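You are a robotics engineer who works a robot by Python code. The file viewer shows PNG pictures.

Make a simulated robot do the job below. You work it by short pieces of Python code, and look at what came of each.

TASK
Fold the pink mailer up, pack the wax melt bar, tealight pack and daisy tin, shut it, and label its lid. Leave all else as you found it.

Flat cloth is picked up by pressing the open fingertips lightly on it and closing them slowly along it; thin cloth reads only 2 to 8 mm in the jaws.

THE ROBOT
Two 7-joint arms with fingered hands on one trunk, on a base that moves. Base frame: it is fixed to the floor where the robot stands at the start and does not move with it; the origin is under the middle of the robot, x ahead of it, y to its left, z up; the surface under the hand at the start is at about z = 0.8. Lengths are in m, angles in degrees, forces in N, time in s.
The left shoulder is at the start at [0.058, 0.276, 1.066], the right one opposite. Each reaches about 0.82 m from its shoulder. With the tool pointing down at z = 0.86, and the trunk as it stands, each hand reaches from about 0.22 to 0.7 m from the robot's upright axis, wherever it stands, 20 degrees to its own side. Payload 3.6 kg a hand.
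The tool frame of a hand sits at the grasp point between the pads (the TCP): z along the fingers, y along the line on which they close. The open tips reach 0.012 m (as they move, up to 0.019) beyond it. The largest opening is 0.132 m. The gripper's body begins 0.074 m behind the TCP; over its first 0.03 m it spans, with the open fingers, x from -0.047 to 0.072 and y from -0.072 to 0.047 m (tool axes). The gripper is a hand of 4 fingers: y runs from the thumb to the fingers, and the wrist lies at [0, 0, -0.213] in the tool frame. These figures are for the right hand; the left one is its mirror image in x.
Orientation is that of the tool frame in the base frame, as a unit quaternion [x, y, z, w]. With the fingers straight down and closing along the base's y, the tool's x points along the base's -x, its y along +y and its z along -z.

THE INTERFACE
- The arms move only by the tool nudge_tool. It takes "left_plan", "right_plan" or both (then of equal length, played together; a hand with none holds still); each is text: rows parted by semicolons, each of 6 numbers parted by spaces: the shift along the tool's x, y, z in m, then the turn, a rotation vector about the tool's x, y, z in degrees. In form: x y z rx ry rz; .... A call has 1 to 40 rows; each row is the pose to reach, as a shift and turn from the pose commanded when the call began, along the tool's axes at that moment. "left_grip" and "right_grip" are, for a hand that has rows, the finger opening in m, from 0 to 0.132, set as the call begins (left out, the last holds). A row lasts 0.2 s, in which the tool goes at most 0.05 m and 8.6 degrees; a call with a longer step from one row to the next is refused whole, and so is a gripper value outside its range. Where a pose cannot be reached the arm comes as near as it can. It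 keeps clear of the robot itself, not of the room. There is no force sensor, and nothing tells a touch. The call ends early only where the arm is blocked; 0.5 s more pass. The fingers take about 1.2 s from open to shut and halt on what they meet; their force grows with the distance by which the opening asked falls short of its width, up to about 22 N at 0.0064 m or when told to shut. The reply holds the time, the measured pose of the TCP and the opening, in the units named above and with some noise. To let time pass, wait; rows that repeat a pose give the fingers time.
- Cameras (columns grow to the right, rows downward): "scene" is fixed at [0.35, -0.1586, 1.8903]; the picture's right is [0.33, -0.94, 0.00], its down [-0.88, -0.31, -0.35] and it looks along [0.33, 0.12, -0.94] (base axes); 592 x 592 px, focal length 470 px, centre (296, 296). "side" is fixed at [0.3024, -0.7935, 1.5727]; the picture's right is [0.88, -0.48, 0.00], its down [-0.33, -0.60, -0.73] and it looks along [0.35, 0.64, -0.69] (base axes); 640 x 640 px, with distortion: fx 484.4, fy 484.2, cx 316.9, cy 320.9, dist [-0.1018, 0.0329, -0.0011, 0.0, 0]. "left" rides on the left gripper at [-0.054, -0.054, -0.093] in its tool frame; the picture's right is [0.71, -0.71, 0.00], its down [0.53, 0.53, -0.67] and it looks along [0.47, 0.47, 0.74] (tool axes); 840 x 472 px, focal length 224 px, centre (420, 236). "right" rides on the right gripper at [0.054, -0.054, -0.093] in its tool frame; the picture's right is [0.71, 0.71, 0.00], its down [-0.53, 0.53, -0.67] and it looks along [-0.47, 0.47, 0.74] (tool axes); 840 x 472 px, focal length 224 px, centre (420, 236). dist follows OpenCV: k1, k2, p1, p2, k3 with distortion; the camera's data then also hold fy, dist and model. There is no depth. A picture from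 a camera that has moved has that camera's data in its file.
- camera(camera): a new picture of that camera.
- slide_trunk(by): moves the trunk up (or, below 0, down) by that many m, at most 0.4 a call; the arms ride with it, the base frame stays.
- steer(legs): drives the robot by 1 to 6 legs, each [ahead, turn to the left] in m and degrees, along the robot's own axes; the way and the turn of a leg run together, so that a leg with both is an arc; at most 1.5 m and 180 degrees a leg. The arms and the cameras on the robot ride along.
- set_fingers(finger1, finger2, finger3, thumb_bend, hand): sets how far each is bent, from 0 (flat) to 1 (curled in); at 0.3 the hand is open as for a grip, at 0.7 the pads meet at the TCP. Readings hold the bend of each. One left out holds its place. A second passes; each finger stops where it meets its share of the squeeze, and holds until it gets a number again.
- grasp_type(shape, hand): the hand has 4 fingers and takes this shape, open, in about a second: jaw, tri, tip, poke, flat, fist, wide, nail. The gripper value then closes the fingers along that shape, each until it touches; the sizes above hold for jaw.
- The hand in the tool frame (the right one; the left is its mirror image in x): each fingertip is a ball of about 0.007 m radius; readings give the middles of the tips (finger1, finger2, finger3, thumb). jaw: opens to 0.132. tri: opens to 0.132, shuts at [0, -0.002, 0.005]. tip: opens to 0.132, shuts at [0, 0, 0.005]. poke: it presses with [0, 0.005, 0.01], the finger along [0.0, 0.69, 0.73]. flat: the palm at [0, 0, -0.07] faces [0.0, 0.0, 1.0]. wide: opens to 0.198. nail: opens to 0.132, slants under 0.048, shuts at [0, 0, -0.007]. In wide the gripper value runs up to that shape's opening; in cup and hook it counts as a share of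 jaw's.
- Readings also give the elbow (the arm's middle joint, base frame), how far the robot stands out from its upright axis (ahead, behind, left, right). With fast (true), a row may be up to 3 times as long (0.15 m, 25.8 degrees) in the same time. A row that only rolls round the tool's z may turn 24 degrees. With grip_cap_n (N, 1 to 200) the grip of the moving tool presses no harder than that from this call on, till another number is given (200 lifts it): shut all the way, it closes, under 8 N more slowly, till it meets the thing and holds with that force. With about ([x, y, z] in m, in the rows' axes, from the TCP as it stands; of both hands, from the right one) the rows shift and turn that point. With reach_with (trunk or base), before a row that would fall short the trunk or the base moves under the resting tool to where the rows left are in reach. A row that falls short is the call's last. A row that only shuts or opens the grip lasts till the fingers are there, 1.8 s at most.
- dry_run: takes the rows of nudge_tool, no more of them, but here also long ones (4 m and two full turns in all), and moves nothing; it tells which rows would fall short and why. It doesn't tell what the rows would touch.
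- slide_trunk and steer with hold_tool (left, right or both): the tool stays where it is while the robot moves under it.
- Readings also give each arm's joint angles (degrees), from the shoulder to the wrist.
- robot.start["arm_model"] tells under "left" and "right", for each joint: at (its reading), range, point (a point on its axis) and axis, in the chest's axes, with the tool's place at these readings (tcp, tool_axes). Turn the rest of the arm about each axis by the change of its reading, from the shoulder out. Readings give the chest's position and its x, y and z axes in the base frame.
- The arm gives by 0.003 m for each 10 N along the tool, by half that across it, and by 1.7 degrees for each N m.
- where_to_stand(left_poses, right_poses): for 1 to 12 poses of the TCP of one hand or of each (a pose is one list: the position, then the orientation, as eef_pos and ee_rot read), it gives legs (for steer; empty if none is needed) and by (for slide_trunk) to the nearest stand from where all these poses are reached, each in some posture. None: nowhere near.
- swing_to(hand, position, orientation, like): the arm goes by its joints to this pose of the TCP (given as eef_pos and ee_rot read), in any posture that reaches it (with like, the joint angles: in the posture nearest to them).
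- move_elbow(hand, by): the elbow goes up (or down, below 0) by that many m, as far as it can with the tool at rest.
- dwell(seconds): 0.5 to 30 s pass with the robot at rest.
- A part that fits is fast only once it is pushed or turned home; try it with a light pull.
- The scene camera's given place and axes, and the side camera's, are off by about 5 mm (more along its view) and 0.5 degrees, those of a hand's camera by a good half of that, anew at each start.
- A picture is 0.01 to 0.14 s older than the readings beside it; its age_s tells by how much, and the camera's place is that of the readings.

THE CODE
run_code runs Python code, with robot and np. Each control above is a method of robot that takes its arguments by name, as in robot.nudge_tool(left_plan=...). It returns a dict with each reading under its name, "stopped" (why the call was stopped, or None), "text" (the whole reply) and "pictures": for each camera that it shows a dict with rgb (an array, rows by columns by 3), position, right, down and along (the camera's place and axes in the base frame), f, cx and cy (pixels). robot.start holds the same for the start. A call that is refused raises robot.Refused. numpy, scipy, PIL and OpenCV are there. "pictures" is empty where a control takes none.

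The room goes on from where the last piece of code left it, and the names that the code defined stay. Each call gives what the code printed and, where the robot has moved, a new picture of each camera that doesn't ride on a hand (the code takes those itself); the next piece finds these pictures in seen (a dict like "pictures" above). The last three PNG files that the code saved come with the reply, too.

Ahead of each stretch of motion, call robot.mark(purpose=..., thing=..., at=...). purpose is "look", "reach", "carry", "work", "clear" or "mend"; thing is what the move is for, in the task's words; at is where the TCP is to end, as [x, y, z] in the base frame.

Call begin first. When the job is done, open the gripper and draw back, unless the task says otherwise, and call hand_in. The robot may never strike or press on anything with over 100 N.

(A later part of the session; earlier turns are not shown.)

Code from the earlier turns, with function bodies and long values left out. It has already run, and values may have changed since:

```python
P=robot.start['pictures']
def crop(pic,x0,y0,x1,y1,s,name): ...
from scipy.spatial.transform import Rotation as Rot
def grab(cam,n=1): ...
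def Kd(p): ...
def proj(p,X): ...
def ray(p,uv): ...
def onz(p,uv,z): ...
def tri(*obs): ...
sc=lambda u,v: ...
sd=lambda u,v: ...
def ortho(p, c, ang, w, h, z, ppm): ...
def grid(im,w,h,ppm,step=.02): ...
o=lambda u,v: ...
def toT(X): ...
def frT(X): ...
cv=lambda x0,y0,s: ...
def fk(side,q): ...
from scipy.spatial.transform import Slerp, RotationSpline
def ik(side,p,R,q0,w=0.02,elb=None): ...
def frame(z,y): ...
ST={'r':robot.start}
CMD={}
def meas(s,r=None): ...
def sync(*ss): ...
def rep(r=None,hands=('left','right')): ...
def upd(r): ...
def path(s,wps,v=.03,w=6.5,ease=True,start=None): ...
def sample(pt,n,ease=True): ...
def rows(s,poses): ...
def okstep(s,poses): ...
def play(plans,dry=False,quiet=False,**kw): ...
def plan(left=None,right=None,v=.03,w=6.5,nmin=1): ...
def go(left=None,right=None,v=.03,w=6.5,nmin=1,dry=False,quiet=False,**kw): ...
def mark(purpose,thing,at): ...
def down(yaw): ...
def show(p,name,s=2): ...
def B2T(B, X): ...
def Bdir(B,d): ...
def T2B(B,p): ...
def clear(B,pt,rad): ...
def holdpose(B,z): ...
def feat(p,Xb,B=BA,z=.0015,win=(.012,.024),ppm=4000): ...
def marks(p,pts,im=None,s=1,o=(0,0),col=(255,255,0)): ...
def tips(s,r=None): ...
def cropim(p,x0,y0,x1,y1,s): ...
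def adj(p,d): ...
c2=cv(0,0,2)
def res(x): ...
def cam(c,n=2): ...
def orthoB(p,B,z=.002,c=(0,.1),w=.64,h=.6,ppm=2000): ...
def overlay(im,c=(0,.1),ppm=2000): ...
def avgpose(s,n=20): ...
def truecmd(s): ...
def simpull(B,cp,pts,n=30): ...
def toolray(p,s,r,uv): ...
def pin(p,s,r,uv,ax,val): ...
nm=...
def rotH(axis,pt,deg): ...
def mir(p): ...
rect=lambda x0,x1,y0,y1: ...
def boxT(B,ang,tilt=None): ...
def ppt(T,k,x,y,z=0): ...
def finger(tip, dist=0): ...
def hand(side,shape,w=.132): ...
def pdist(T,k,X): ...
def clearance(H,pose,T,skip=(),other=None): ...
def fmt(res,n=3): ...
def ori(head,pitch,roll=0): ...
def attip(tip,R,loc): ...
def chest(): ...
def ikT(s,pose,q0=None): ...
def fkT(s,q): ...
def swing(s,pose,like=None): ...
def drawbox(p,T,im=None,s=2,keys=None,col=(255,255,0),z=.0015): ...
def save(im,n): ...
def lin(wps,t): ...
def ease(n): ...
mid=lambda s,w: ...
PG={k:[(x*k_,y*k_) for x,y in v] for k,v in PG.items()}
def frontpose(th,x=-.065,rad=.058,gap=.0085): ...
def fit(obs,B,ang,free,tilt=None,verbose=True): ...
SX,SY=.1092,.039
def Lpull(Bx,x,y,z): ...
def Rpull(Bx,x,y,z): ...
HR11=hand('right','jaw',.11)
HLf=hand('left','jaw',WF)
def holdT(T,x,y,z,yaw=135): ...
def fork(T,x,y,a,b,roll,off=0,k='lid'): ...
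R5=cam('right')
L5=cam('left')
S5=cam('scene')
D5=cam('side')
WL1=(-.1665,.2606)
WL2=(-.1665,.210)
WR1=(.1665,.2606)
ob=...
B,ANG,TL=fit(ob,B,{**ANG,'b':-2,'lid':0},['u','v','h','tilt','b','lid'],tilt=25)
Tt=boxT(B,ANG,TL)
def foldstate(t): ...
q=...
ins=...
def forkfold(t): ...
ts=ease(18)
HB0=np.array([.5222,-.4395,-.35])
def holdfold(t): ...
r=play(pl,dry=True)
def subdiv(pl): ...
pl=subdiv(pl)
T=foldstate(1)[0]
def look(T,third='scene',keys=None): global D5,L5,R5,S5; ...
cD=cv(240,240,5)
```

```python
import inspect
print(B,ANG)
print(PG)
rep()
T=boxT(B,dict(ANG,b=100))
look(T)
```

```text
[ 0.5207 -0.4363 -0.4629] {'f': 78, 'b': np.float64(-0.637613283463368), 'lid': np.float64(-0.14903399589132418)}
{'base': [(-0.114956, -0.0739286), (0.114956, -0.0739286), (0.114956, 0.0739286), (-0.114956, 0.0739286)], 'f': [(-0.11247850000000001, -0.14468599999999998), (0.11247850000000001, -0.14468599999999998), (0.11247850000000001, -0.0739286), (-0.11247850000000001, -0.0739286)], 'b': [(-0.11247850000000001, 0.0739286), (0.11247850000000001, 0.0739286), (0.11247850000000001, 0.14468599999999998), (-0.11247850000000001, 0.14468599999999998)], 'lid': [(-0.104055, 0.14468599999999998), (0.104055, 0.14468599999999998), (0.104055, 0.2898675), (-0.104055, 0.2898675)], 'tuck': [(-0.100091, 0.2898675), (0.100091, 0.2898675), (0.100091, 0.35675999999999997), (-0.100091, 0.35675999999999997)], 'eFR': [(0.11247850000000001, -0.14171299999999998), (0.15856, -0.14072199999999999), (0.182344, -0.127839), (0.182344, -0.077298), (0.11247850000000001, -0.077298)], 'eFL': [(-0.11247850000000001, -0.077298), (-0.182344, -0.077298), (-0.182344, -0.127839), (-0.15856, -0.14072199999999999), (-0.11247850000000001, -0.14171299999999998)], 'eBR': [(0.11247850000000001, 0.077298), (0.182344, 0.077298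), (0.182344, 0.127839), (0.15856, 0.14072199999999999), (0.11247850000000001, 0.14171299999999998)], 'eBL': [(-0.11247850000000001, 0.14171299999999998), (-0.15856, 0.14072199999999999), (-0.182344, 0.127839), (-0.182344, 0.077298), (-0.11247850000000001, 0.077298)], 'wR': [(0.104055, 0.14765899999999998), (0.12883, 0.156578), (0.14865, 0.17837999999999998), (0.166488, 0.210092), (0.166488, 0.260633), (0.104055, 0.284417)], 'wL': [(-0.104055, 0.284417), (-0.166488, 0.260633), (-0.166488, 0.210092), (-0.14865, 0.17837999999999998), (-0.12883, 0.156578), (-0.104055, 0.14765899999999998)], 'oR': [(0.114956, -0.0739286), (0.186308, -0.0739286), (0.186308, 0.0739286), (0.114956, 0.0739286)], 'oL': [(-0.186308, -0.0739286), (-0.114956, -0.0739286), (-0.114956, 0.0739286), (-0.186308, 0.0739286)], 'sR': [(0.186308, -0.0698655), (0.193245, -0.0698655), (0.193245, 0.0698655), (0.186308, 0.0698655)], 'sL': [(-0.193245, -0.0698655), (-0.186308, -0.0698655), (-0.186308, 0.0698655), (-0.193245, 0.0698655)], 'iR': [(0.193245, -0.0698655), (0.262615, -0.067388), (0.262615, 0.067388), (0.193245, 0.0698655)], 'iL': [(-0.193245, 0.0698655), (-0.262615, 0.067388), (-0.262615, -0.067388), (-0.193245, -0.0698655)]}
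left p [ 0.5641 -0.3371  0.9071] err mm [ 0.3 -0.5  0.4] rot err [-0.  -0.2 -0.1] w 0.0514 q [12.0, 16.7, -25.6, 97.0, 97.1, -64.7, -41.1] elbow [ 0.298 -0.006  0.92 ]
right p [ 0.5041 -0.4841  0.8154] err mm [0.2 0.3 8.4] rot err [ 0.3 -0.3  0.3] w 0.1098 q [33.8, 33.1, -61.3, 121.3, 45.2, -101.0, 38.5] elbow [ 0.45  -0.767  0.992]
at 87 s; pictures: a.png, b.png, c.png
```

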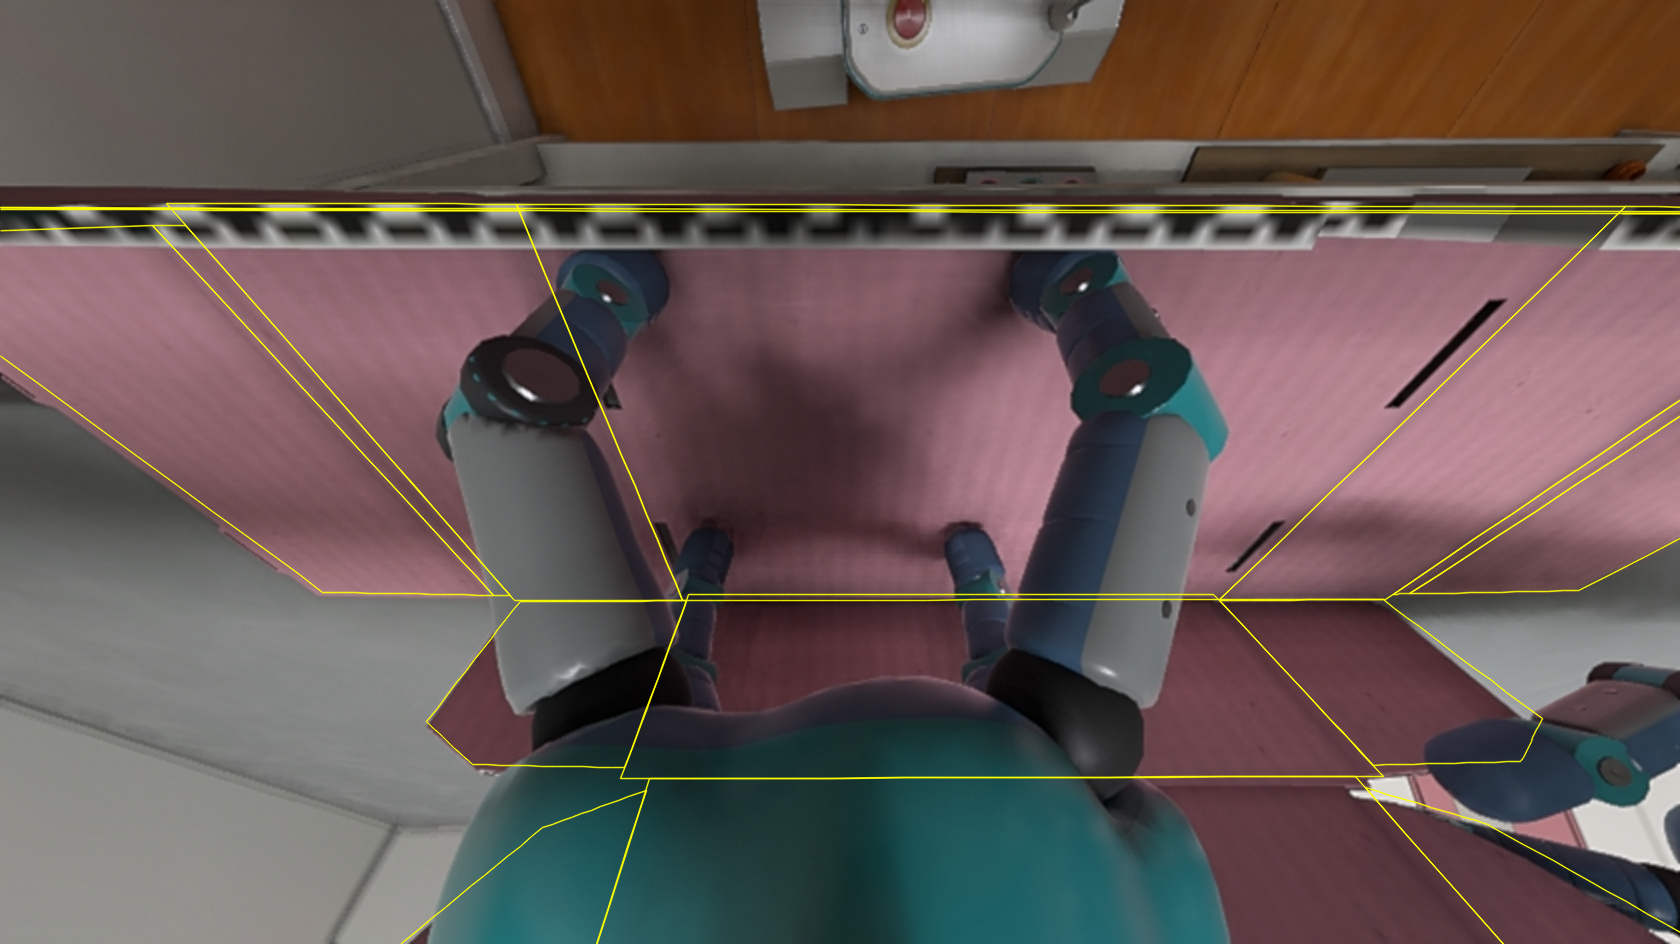

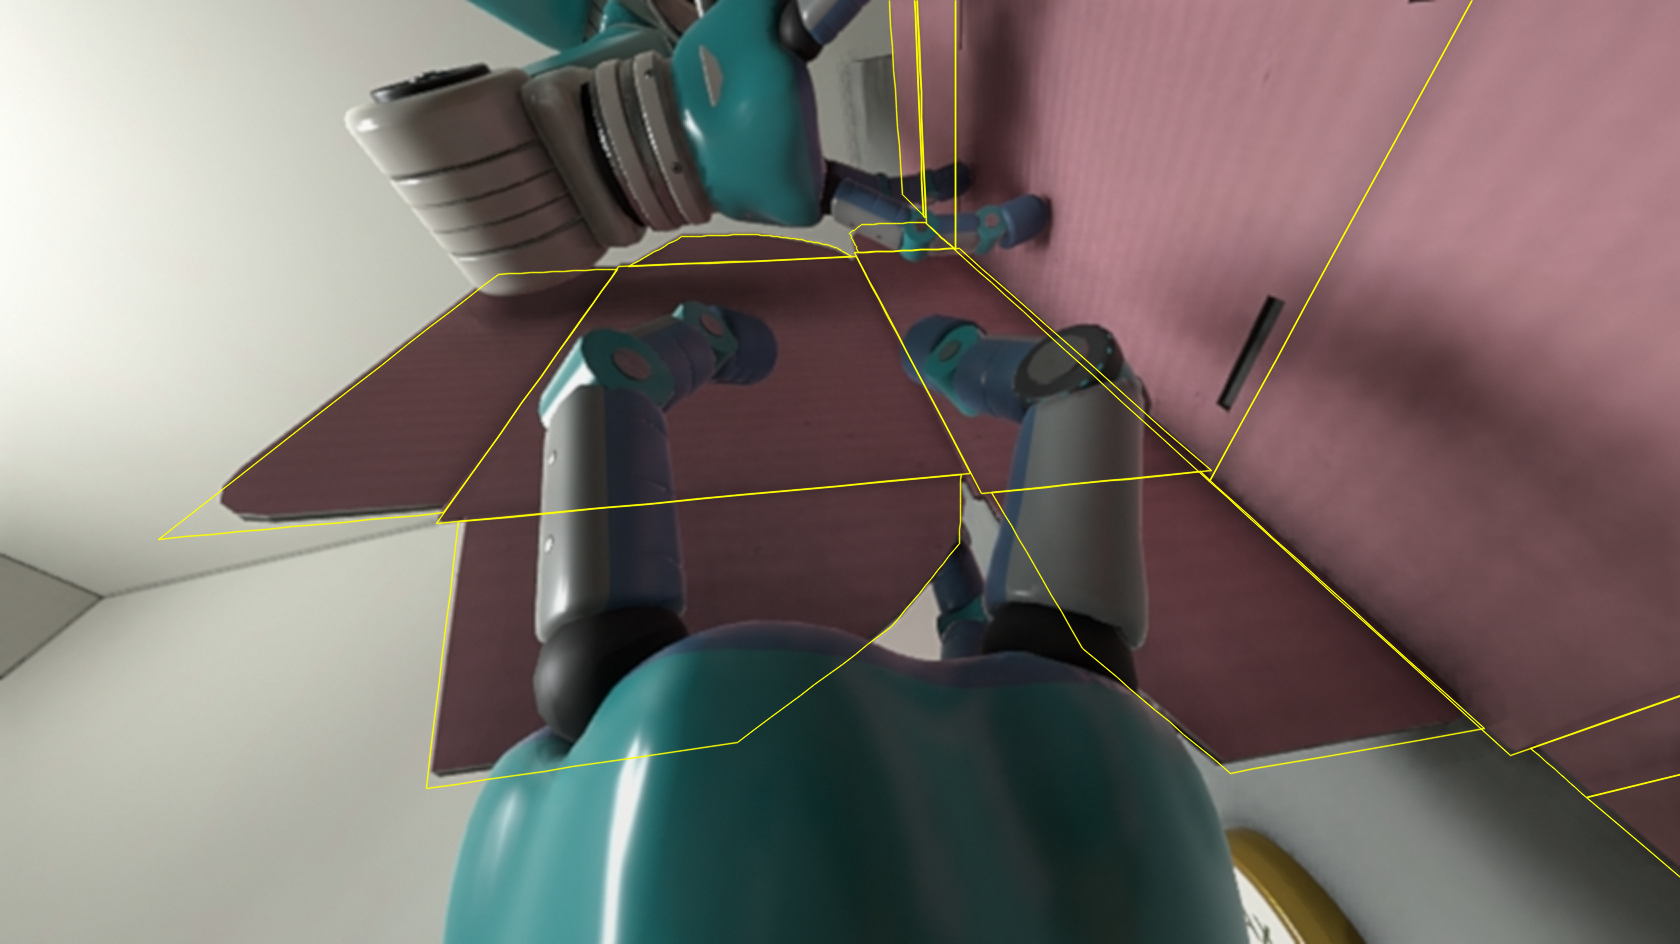

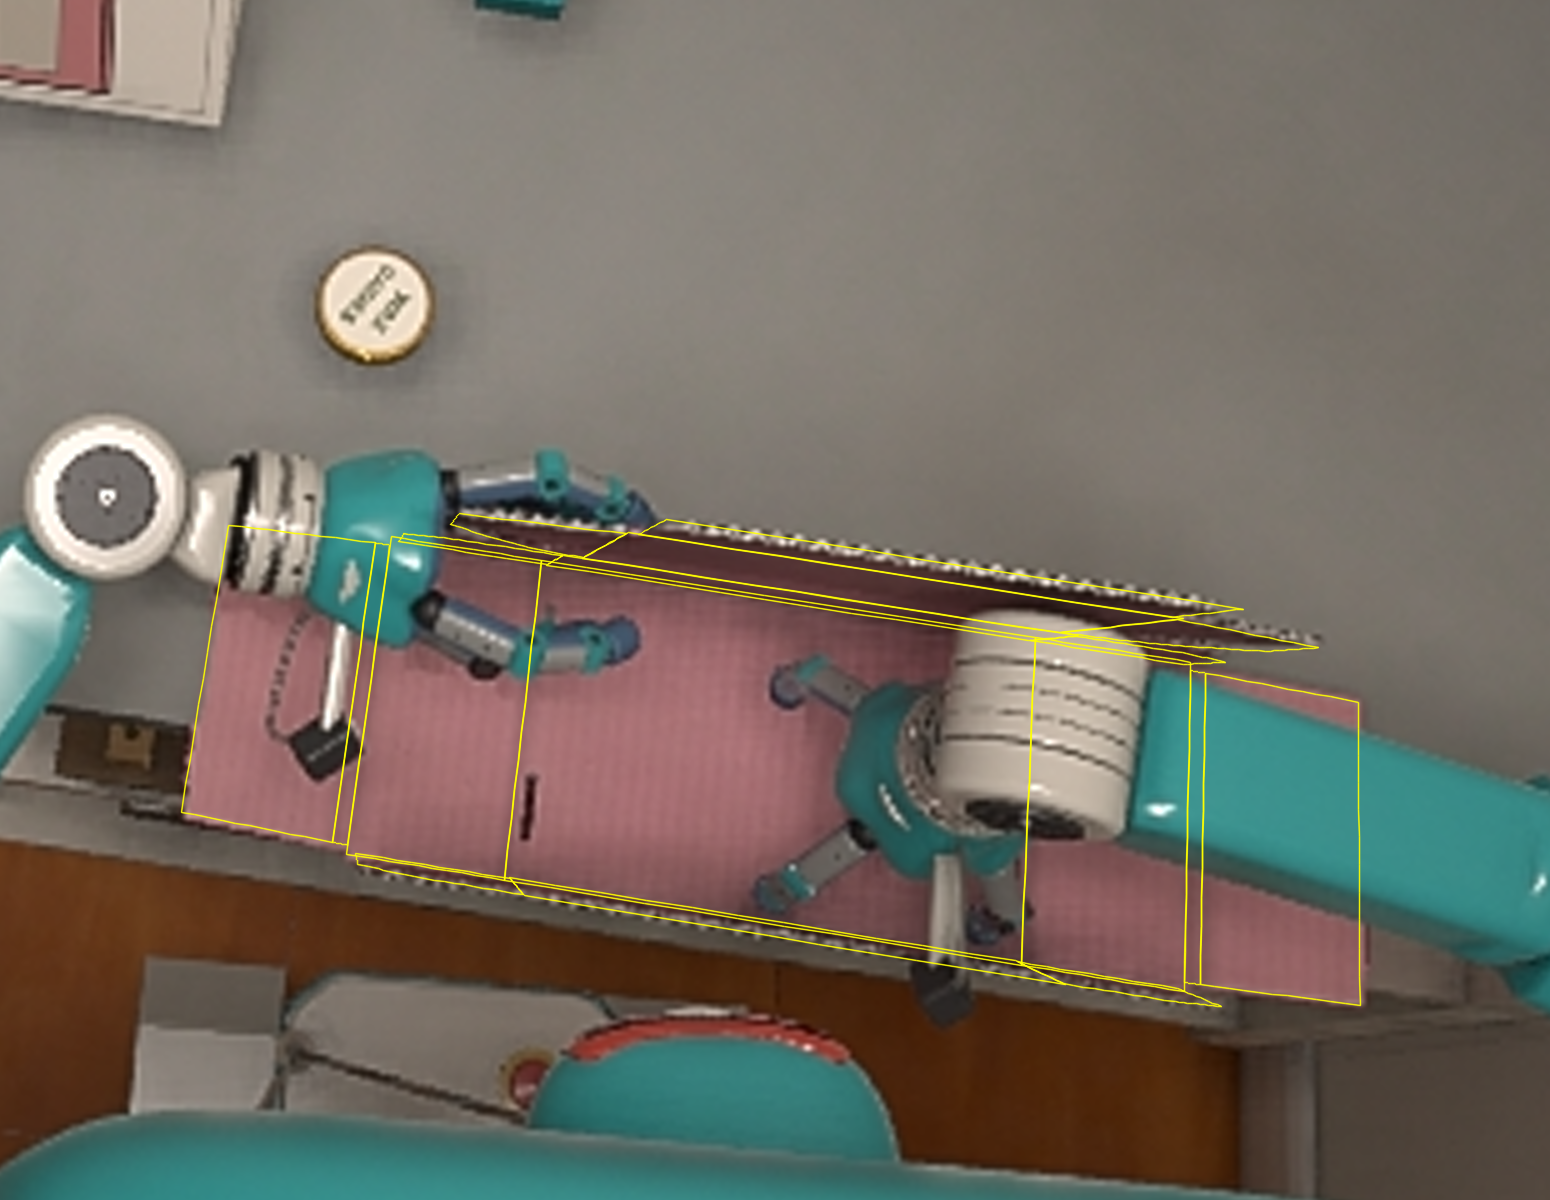

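```python
import time
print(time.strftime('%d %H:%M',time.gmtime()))
pr=meas('right')
print(type(HR11), np.array(HR11).shape if not isinstance(HR11,dict) else HR11.keys())
for b in [100,106,112,118,124,128]:
    for lid in range(0,-60,-2):
        T=boxT(B,dict(f=78,b=b,lid=lid))
        c=clearance(HR11,pr,T,skip=('base','oR','table'))
        if b==100 and lid==0: print(c)
        d=min(v[0] if isinstance(v,(tuple,list)) else v for k,v in c.items() if k in('lid','tuck','wR','b','eBR'))
        if d>-0.003: print(b,lid,fmt(c)); break
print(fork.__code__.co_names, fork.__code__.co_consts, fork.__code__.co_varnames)
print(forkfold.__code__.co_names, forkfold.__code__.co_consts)
import dis; dis.dis(fork)
```

```text
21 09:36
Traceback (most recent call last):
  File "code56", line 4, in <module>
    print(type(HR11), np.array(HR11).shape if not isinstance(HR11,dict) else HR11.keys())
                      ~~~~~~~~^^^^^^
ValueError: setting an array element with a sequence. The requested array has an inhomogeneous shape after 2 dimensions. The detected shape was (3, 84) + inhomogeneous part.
at 87 s; pictures: none, as the robot has not moved
```

```python
print([np.shape(x) for x in HR11], set(HR11[2]))
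for b in [100,106,112,118,124,128]:
    for lid in range(0,-60,-2):
        T=boxT(B,dict(f=78,b=b,lid=lid))
        c=clearance(HR11,pr,T,skip=('base','oR','table'))
        if b==100 and lid==0: print(c)
        d=min(v[0] if isinstance(v,(tuple,list)) else v for k,v in c.items() if k in('lid','tuck','wR','b','eBR'))
        if d>-0.003: print(b,lid,fmt(c)); break
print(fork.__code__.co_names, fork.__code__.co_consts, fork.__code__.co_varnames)
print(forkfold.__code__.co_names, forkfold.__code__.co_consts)
import dis; dis.dis(fork)
P,rr,nm=HR11
for p_,r_,n_ in zip(P,rr,nm):
    if n_[0] not in 'f' : print(n_,np.round(p_,3),round(r_,3))
```

```text
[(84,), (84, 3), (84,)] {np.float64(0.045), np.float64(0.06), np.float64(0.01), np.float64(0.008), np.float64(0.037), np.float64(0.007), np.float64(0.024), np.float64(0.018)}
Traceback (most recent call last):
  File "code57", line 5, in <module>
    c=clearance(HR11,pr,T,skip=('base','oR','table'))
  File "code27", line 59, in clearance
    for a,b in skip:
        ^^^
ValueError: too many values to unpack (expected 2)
at 87 s; pictures: none, as the robot has not moved
```

```python
import dis
dis.dis(clearance)
c=clearance(HR11,pr,boxT(B,dict(f=78,b=100)))
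print(c); print(fmt(c))
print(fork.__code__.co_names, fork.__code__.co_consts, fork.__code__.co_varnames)
dis.dis(fork)
nm,P,rr=HR11
for n_,p_,r_ in zip(nm,P,rr): print(n_,np.round(p_,3),round(r_,3))
```

```text
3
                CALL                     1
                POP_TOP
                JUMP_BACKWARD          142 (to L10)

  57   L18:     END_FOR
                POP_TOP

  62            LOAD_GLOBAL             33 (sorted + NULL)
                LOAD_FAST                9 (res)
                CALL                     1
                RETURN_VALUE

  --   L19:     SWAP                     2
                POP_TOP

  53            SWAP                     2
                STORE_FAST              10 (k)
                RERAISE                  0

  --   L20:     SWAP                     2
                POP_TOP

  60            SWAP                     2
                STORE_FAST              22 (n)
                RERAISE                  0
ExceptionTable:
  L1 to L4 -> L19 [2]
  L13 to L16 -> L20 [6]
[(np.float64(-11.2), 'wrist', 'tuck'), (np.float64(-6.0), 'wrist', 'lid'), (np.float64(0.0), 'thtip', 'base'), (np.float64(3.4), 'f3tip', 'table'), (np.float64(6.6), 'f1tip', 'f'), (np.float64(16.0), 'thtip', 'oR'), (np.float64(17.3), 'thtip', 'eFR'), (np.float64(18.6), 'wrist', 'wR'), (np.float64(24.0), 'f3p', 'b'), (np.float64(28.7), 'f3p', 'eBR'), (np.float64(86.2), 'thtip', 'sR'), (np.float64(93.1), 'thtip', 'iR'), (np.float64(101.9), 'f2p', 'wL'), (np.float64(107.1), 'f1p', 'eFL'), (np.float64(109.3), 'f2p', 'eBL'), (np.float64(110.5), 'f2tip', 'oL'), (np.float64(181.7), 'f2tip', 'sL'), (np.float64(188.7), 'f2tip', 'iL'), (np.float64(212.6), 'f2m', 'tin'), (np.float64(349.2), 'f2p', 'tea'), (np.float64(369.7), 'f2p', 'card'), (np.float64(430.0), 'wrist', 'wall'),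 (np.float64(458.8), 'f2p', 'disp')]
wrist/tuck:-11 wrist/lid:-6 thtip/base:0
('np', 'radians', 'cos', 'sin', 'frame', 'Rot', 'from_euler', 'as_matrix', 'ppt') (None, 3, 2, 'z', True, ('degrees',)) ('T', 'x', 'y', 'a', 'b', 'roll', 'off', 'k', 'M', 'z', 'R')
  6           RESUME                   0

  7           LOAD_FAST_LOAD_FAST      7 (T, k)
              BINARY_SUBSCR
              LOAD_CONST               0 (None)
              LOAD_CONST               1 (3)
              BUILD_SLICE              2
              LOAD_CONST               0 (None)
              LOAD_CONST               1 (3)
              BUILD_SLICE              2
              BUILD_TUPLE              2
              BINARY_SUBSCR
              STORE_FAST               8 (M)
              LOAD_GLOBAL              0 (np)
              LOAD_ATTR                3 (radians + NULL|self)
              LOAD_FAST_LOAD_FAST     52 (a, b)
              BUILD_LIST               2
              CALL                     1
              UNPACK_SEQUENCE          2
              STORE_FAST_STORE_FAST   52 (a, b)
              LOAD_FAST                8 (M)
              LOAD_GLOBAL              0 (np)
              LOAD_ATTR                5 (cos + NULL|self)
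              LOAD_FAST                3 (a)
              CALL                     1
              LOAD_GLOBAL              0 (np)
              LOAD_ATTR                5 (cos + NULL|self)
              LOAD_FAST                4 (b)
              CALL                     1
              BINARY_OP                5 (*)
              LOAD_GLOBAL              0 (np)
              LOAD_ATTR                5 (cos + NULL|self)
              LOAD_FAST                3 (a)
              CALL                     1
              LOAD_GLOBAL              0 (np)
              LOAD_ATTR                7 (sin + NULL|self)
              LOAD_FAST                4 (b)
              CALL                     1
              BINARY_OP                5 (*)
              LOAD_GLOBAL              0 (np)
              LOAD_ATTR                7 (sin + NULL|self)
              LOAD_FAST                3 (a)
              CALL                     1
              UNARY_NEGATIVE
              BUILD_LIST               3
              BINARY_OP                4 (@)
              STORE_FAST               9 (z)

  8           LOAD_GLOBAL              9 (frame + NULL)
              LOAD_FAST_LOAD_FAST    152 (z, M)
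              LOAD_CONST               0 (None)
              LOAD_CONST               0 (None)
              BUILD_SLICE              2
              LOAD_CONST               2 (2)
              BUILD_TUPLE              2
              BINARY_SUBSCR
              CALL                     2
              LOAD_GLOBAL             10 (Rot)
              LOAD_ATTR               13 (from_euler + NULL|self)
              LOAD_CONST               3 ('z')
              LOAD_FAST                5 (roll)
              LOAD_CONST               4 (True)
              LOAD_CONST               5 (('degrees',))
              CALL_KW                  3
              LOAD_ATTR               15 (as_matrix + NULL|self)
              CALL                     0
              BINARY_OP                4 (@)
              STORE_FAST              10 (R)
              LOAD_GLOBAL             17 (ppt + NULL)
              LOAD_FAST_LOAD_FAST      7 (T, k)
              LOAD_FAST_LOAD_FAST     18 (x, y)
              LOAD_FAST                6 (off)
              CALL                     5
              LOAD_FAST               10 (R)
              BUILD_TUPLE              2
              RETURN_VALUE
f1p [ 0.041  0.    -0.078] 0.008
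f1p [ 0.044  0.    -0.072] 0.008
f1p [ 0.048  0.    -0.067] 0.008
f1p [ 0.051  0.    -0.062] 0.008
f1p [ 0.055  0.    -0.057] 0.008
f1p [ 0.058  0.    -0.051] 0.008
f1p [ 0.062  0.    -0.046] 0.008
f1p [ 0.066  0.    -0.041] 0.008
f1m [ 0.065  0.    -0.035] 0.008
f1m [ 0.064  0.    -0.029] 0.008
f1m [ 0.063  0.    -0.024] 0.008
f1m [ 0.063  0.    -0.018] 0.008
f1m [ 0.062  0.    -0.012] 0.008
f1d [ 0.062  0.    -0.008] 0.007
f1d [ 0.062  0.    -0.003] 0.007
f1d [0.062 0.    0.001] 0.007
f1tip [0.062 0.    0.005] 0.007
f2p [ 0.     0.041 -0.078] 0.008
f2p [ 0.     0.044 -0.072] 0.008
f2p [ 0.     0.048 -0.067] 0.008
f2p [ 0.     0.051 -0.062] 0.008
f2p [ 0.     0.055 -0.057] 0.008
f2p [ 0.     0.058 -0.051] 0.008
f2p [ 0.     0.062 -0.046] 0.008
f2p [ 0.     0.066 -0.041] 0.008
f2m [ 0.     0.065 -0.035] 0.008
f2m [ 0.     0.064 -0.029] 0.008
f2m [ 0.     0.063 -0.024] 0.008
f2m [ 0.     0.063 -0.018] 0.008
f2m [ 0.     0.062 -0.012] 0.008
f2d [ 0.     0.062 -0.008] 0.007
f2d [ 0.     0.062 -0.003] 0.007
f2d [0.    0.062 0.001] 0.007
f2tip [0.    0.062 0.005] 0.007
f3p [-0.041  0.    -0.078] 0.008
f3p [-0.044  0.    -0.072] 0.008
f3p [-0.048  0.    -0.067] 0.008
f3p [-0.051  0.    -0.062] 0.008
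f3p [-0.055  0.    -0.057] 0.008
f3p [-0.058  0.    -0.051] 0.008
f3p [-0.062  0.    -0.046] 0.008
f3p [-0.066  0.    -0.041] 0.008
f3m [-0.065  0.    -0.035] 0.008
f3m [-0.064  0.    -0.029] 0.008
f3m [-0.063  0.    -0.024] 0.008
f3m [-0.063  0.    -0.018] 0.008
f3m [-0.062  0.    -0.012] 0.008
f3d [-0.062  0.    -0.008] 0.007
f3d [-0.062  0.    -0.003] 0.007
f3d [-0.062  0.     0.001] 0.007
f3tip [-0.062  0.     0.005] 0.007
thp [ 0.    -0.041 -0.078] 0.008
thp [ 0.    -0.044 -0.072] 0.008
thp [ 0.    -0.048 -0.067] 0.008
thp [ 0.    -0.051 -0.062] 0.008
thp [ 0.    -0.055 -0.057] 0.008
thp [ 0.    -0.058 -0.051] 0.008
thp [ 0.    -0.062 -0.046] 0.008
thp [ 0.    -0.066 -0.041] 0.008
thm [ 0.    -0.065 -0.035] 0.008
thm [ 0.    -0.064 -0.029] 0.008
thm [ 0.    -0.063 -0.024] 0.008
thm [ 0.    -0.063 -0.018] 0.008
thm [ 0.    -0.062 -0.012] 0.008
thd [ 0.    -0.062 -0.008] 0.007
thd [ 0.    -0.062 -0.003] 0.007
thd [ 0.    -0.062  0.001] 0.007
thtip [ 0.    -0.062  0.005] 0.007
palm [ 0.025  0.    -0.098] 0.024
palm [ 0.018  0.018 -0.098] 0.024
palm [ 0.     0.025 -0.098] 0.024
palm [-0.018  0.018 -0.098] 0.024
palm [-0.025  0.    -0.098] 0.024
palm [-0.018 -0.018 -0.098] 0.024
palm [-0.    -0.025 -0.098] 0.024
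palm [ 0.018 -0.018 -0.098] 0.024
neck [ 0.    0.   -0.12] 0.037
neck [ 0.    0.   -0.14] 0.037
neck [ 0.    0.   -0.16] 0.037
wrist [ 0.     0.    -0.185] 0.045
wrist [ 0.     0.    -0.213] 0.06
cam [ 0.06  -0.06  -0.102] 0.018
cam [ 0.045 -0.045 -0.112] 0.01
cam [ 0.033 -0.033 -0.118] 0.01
at 87 s; pictures: none, as the robot has not moved
```

```python
def lidrel(b,th=-10):
    for lid in np.arange(0,-70,-0.5):
        c=clearance(HR11,pr,boxT(B,dict(f=78,b=b,lid=lid)))
        d=min(x[0] for x in c if x[2] in('lid','tuck') and x[1] in ('wrist','neck','palm'))
        if d>th: return lid,c
tab={}
for b in [100,106,112,118,124,128]:
    l,c=lidrel(b); tab[b]=l; print(b,l,b+l,[(round(x[0]),x[1],x[2]) for x in c[:6]])
def fk2(b):
    l=np.interp(b,list(tab),list(tab.values()))
    T=boxT(B,dict(f=78,b=b,lid=l))
    return fork(T,-.10,.183,0,-8,-135,off=.013),T
print(CMD['left'][0], fk2(100)[0][0])
for b in [106,112,118,124]:
    p,T=fk2(b); print(b,p[0].round(4),fmt(clearance(HLf,p,T)))
mark('work','back wall of the pink mailer',fk2(112)[0][0])
r=go(left=[fk2(106)[0],fk2(112)[0]],v=0.006)
T=fk2(112)[1]; look(T,'side')
```

```text
100 -0.5 99.5 [(-10, 'wrist', 'tuck'), (-5, 'wrist', 'lid'), (0, 'thtip', 'base'), (3, 'f3tip', 'table'), (7, 'f1tip', 'f'), (16, 'thtip', 'oR')]
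106 -9.0 97.0 [(-10, 'wrist', 'tuck'), (-6, 'wrist', 'lid'), (0, 'thtip', 'base'), (3, 'f3tip', 'table'), (7, 'f1tip', 'f'), (16, 'thtip', 'oR')]
112 -17.5 94.5 [(-10, 'wrist', 'tuck'), (-6, 'wrist', 'lid'), (0, 'thtip', 'base'), (3, 'f3tip', 'table'), (7, 'f1tip', 'f'), (10, 'f3p', 'b')]
118 -26.0 92.0 [(-9, 'wrist', 'tuck'), (-5, 'wrist', 'lid'), (0, 'thtip', 'base'), (3, 'f3p', 'b'), (3, 'f3tip', 'table'), (7, 'f1tip', 'f')]
124 -34.0 90.0 [(-10, 'wrist', 'tuck'), (-5, 'wrist', 'lid'), (-4, 'f3p', 'b'), (0, 'thtip', 'base'), (3, 'f3p', 'wR'), (3, 'f3tip', 'table')]
128 -39.5 88.5 [(-10, 'wrist', 'tuck'), (-9, 'f3p', 'b'), (-8, 'f2p', 'lid'), (0, 'thtip', 'base'), (1, 'f3p', 'wR'), (3, 'f3tip', 'table')]
[ 0.5638 -0.3367  0.9067] [ 0.564  -0.3367  0.9068]
106 [ 0.5584 -0.3366  0.906 ] f2m/wL:0 f3tip/lid:1 f3tip/b:10
112 [ 0.553  -0.3366  0.9043] f3m/wL:0 f3d/lid:1 f3tip/b:10
118 [ 0.5479 -0.3365  0.9018] f3m/wL:0 f3d/lid:1 f3tip/b:10
124 [ 0.5429 -0.3365  0.8985] f3m/wL:0 f2d/lid:1 f3tip/b:10
TEXT ["left joints allow a turn about the tool's z of: [130.0, -240.0]"]
left p [ 0.5537 -0.3357  0.9071] err mm [0.7 0.9 2.8] rot err [-0.2 -0.4  0. ] w 0.051 q [10.9, 17.4, -26.3, 98.6, 97.0, -64.5, -35.9] elbow [ 0.29  -0.002  0.917]
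at 88 s; pictures: scene, side, a.png, b.png, c.png
```

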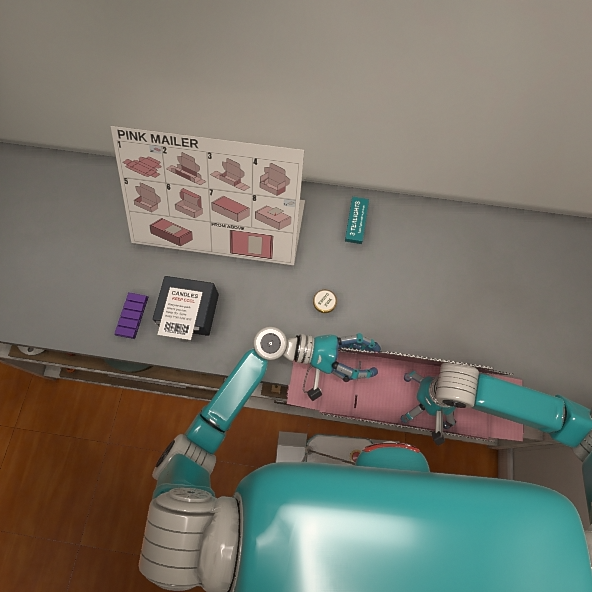

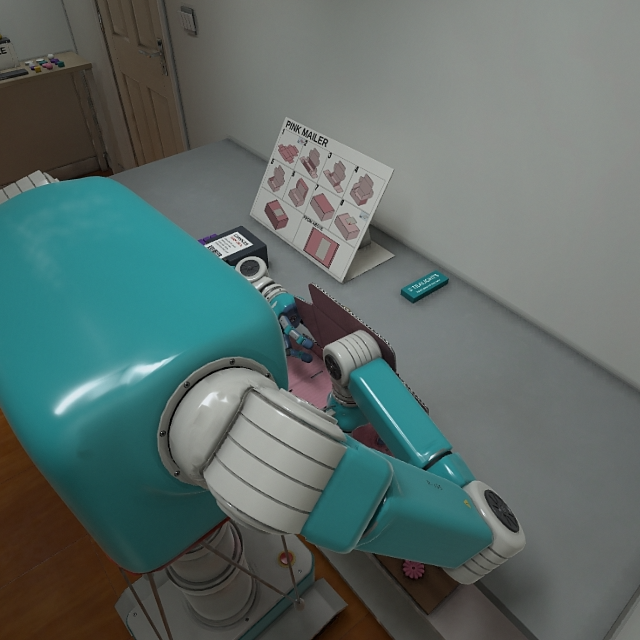

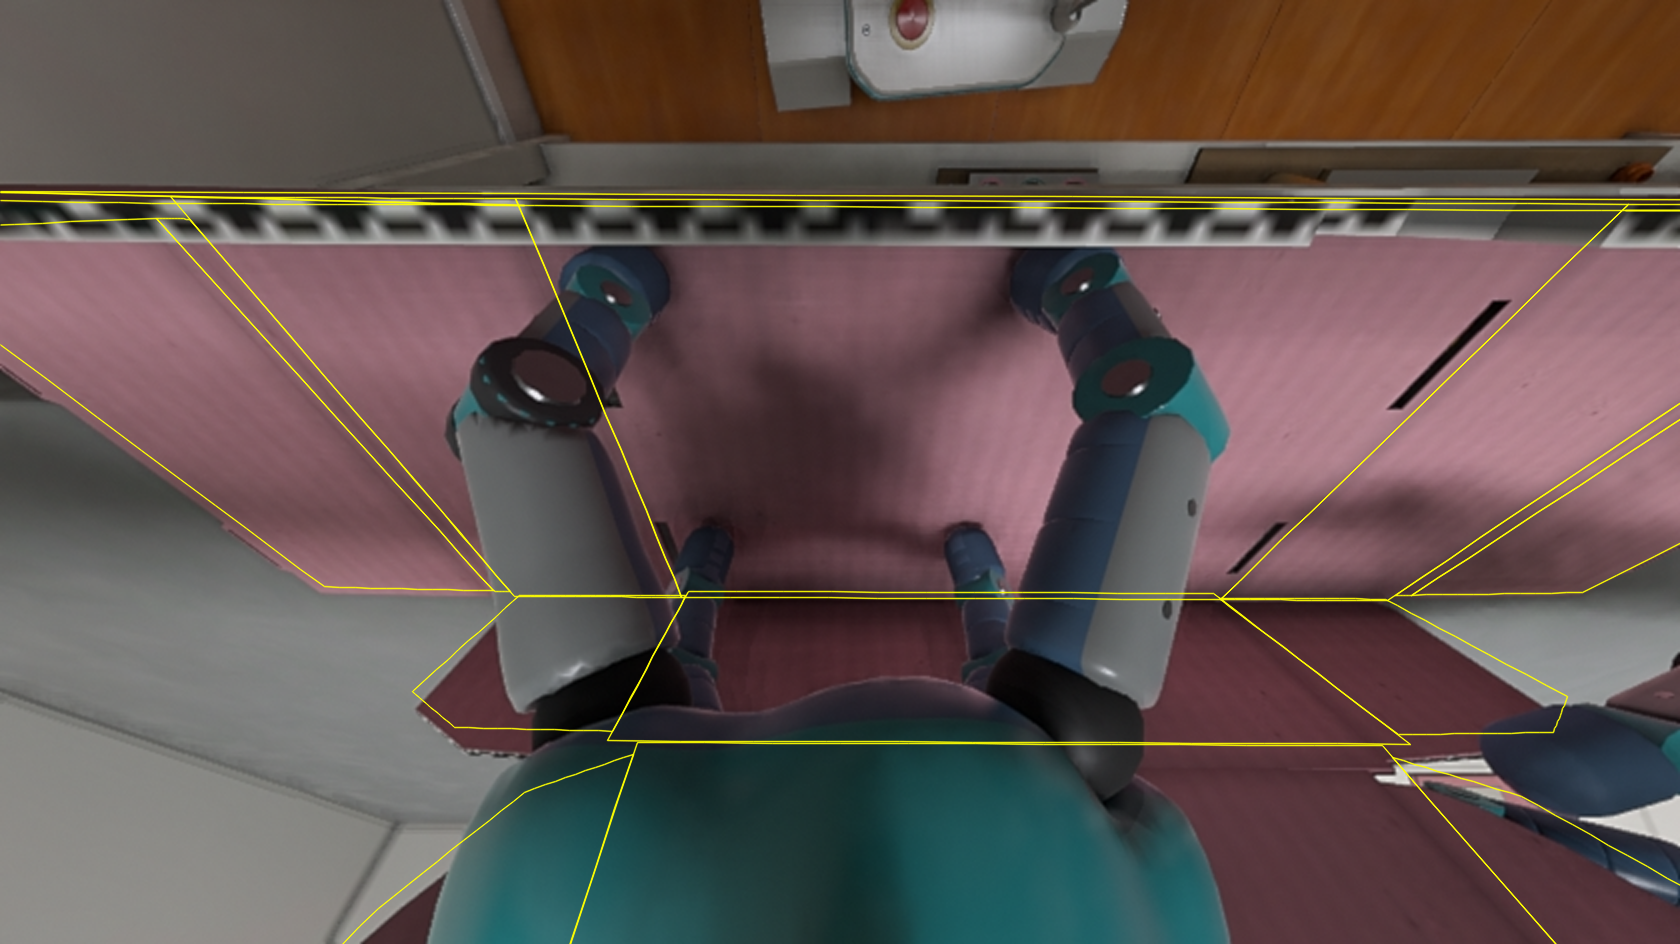

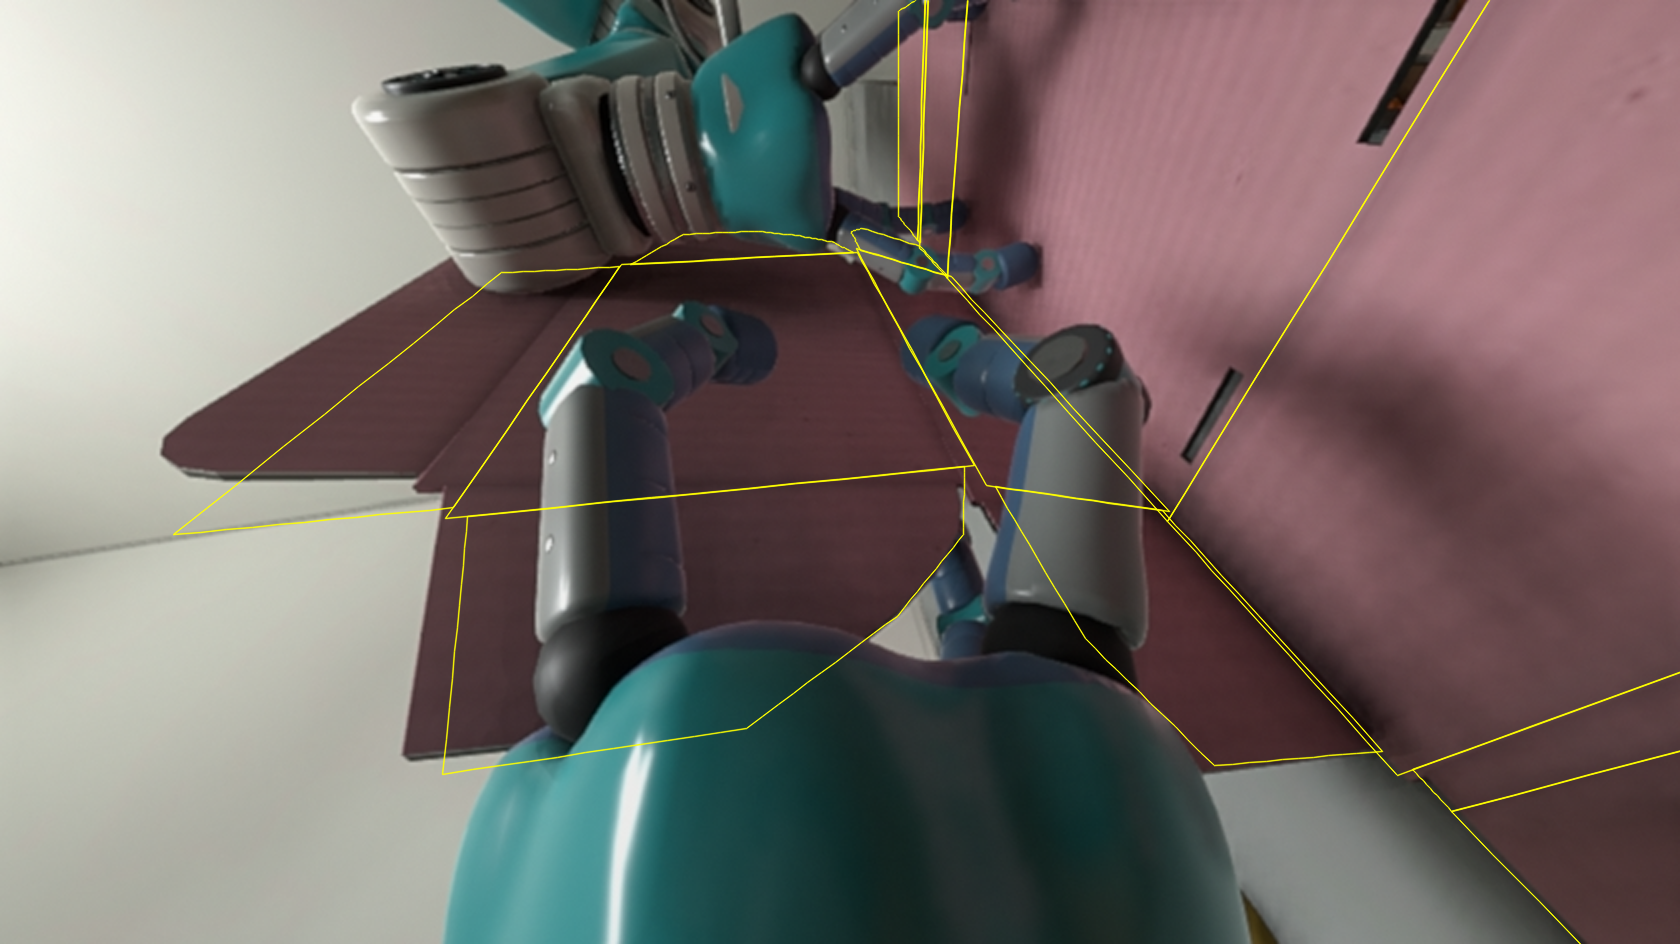

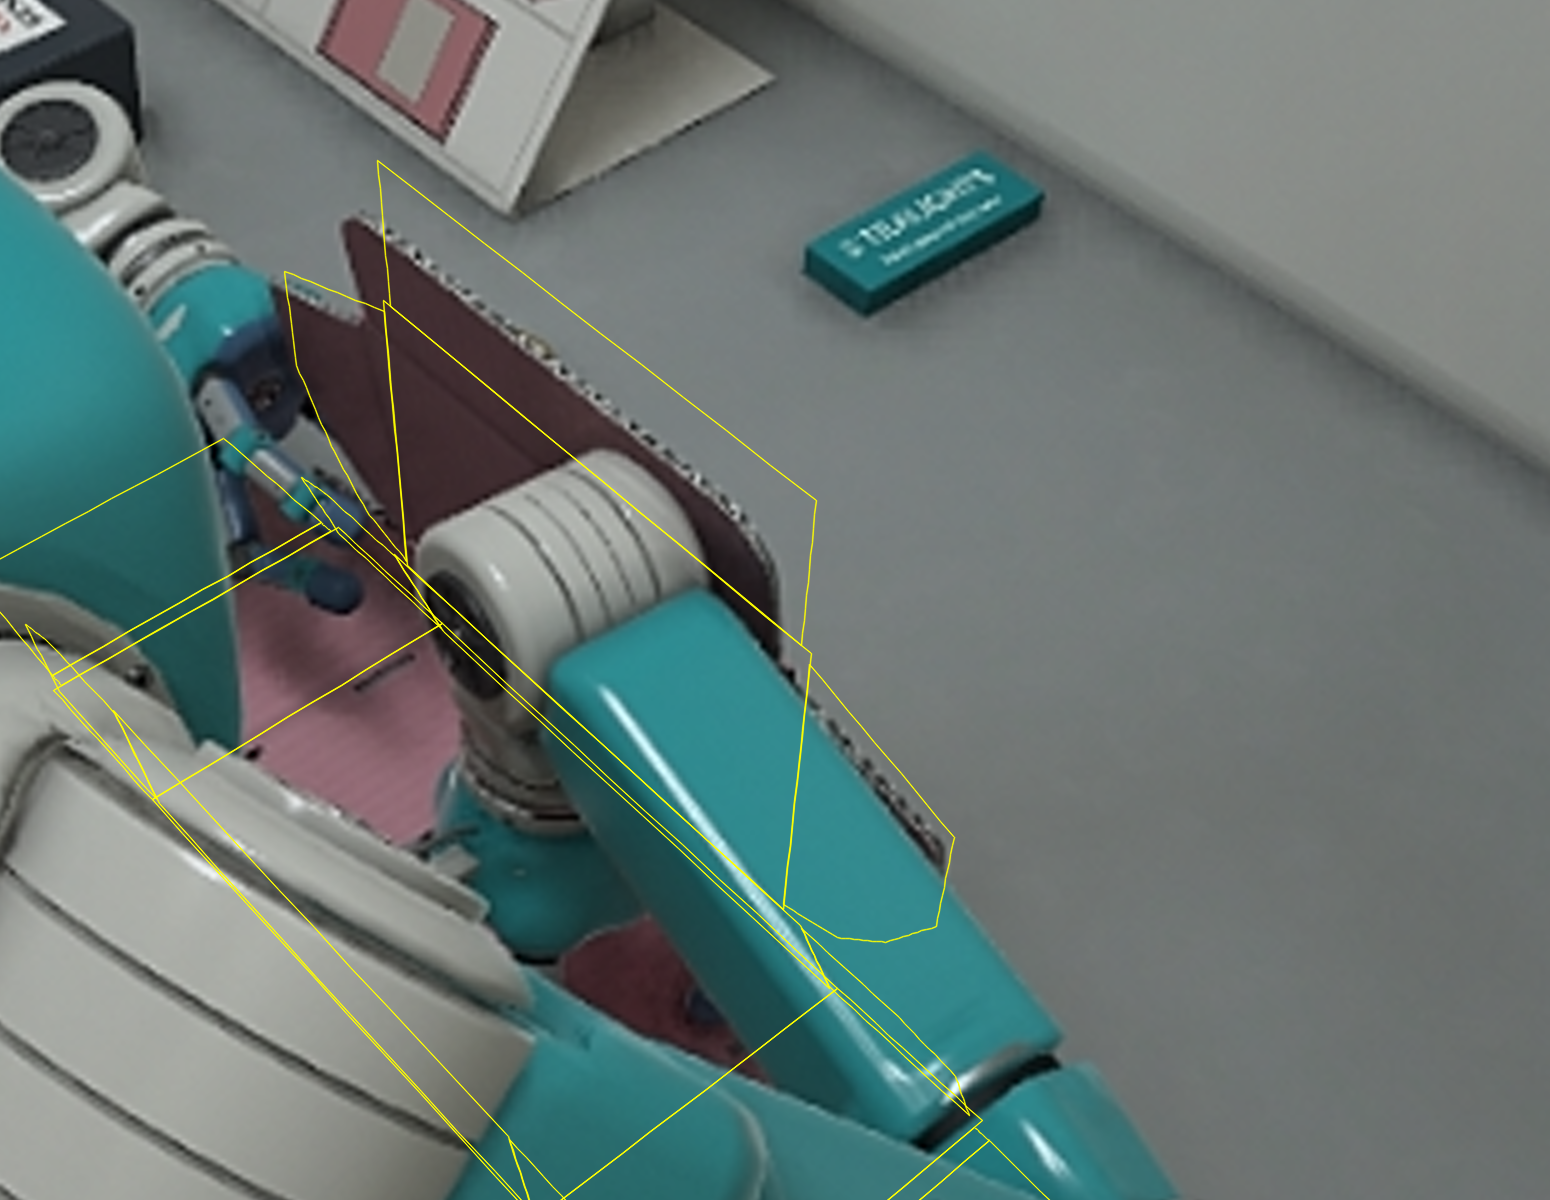

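```python
sync(); rep()
print(tips('left'))
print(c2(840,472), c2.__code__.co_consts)
obs=[(L5,'wL',(-0.166488,0.260633),c2(404,757)),(L5,'lid',(-0.104055,0.2898675),c2(412,488)),
     (L5,'tuck',[(-0.1,0.35676),(0.1,0.35676)],c2(300,355)),
     (L5,'eBL',[(-0.182344,0.077298),(-0.182344,0.127839)],c2(1300,763)),
     (L5,'eBL',(-0.182344,0.127839),c2(1208,772)),
     (R5,'eBR',(0.182344,0.077298),c2(418,710)),(R5,'eBR',(0.15856,0.140722),c2(520,752)),(R5,'eBR',(0.182344,0.127839),c2(470,752))]
try:
    print(fit(obs[:5],B,dict(f=78,b=106,lid=-5,tuck=0),['b','lid','tuck']))
except Exception as e: print(e)
T=boxT(B,dict(f=78,b=106,lid=-5)); look(T,'scene')
```

```text
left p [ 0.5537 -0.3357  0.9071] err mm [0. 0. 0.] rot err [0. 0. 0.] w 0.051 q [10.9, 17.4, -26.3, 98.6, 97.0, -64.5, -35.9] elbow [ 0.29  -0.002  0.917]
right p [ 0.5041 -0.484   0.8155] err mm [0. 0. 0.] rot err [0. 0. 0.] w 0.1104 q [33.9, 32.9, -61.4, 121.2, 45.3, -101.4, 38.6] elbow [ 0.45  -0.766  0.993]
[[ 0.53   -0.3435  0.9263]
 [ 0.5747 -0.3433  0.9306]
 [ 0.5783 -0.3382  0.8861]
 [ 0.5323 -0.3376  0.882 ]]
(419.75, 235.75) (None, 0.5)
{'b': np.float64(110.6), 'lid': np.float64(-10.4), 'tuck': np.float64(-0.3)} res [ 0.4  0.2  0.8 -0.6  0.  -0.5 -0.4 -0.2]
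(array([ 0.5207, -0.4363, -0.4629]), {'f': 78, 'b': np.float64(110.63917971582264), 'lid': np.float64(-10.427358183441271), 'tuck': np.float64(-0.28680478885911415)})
at 88 s; pictures: a.png, b.png, c.png
```

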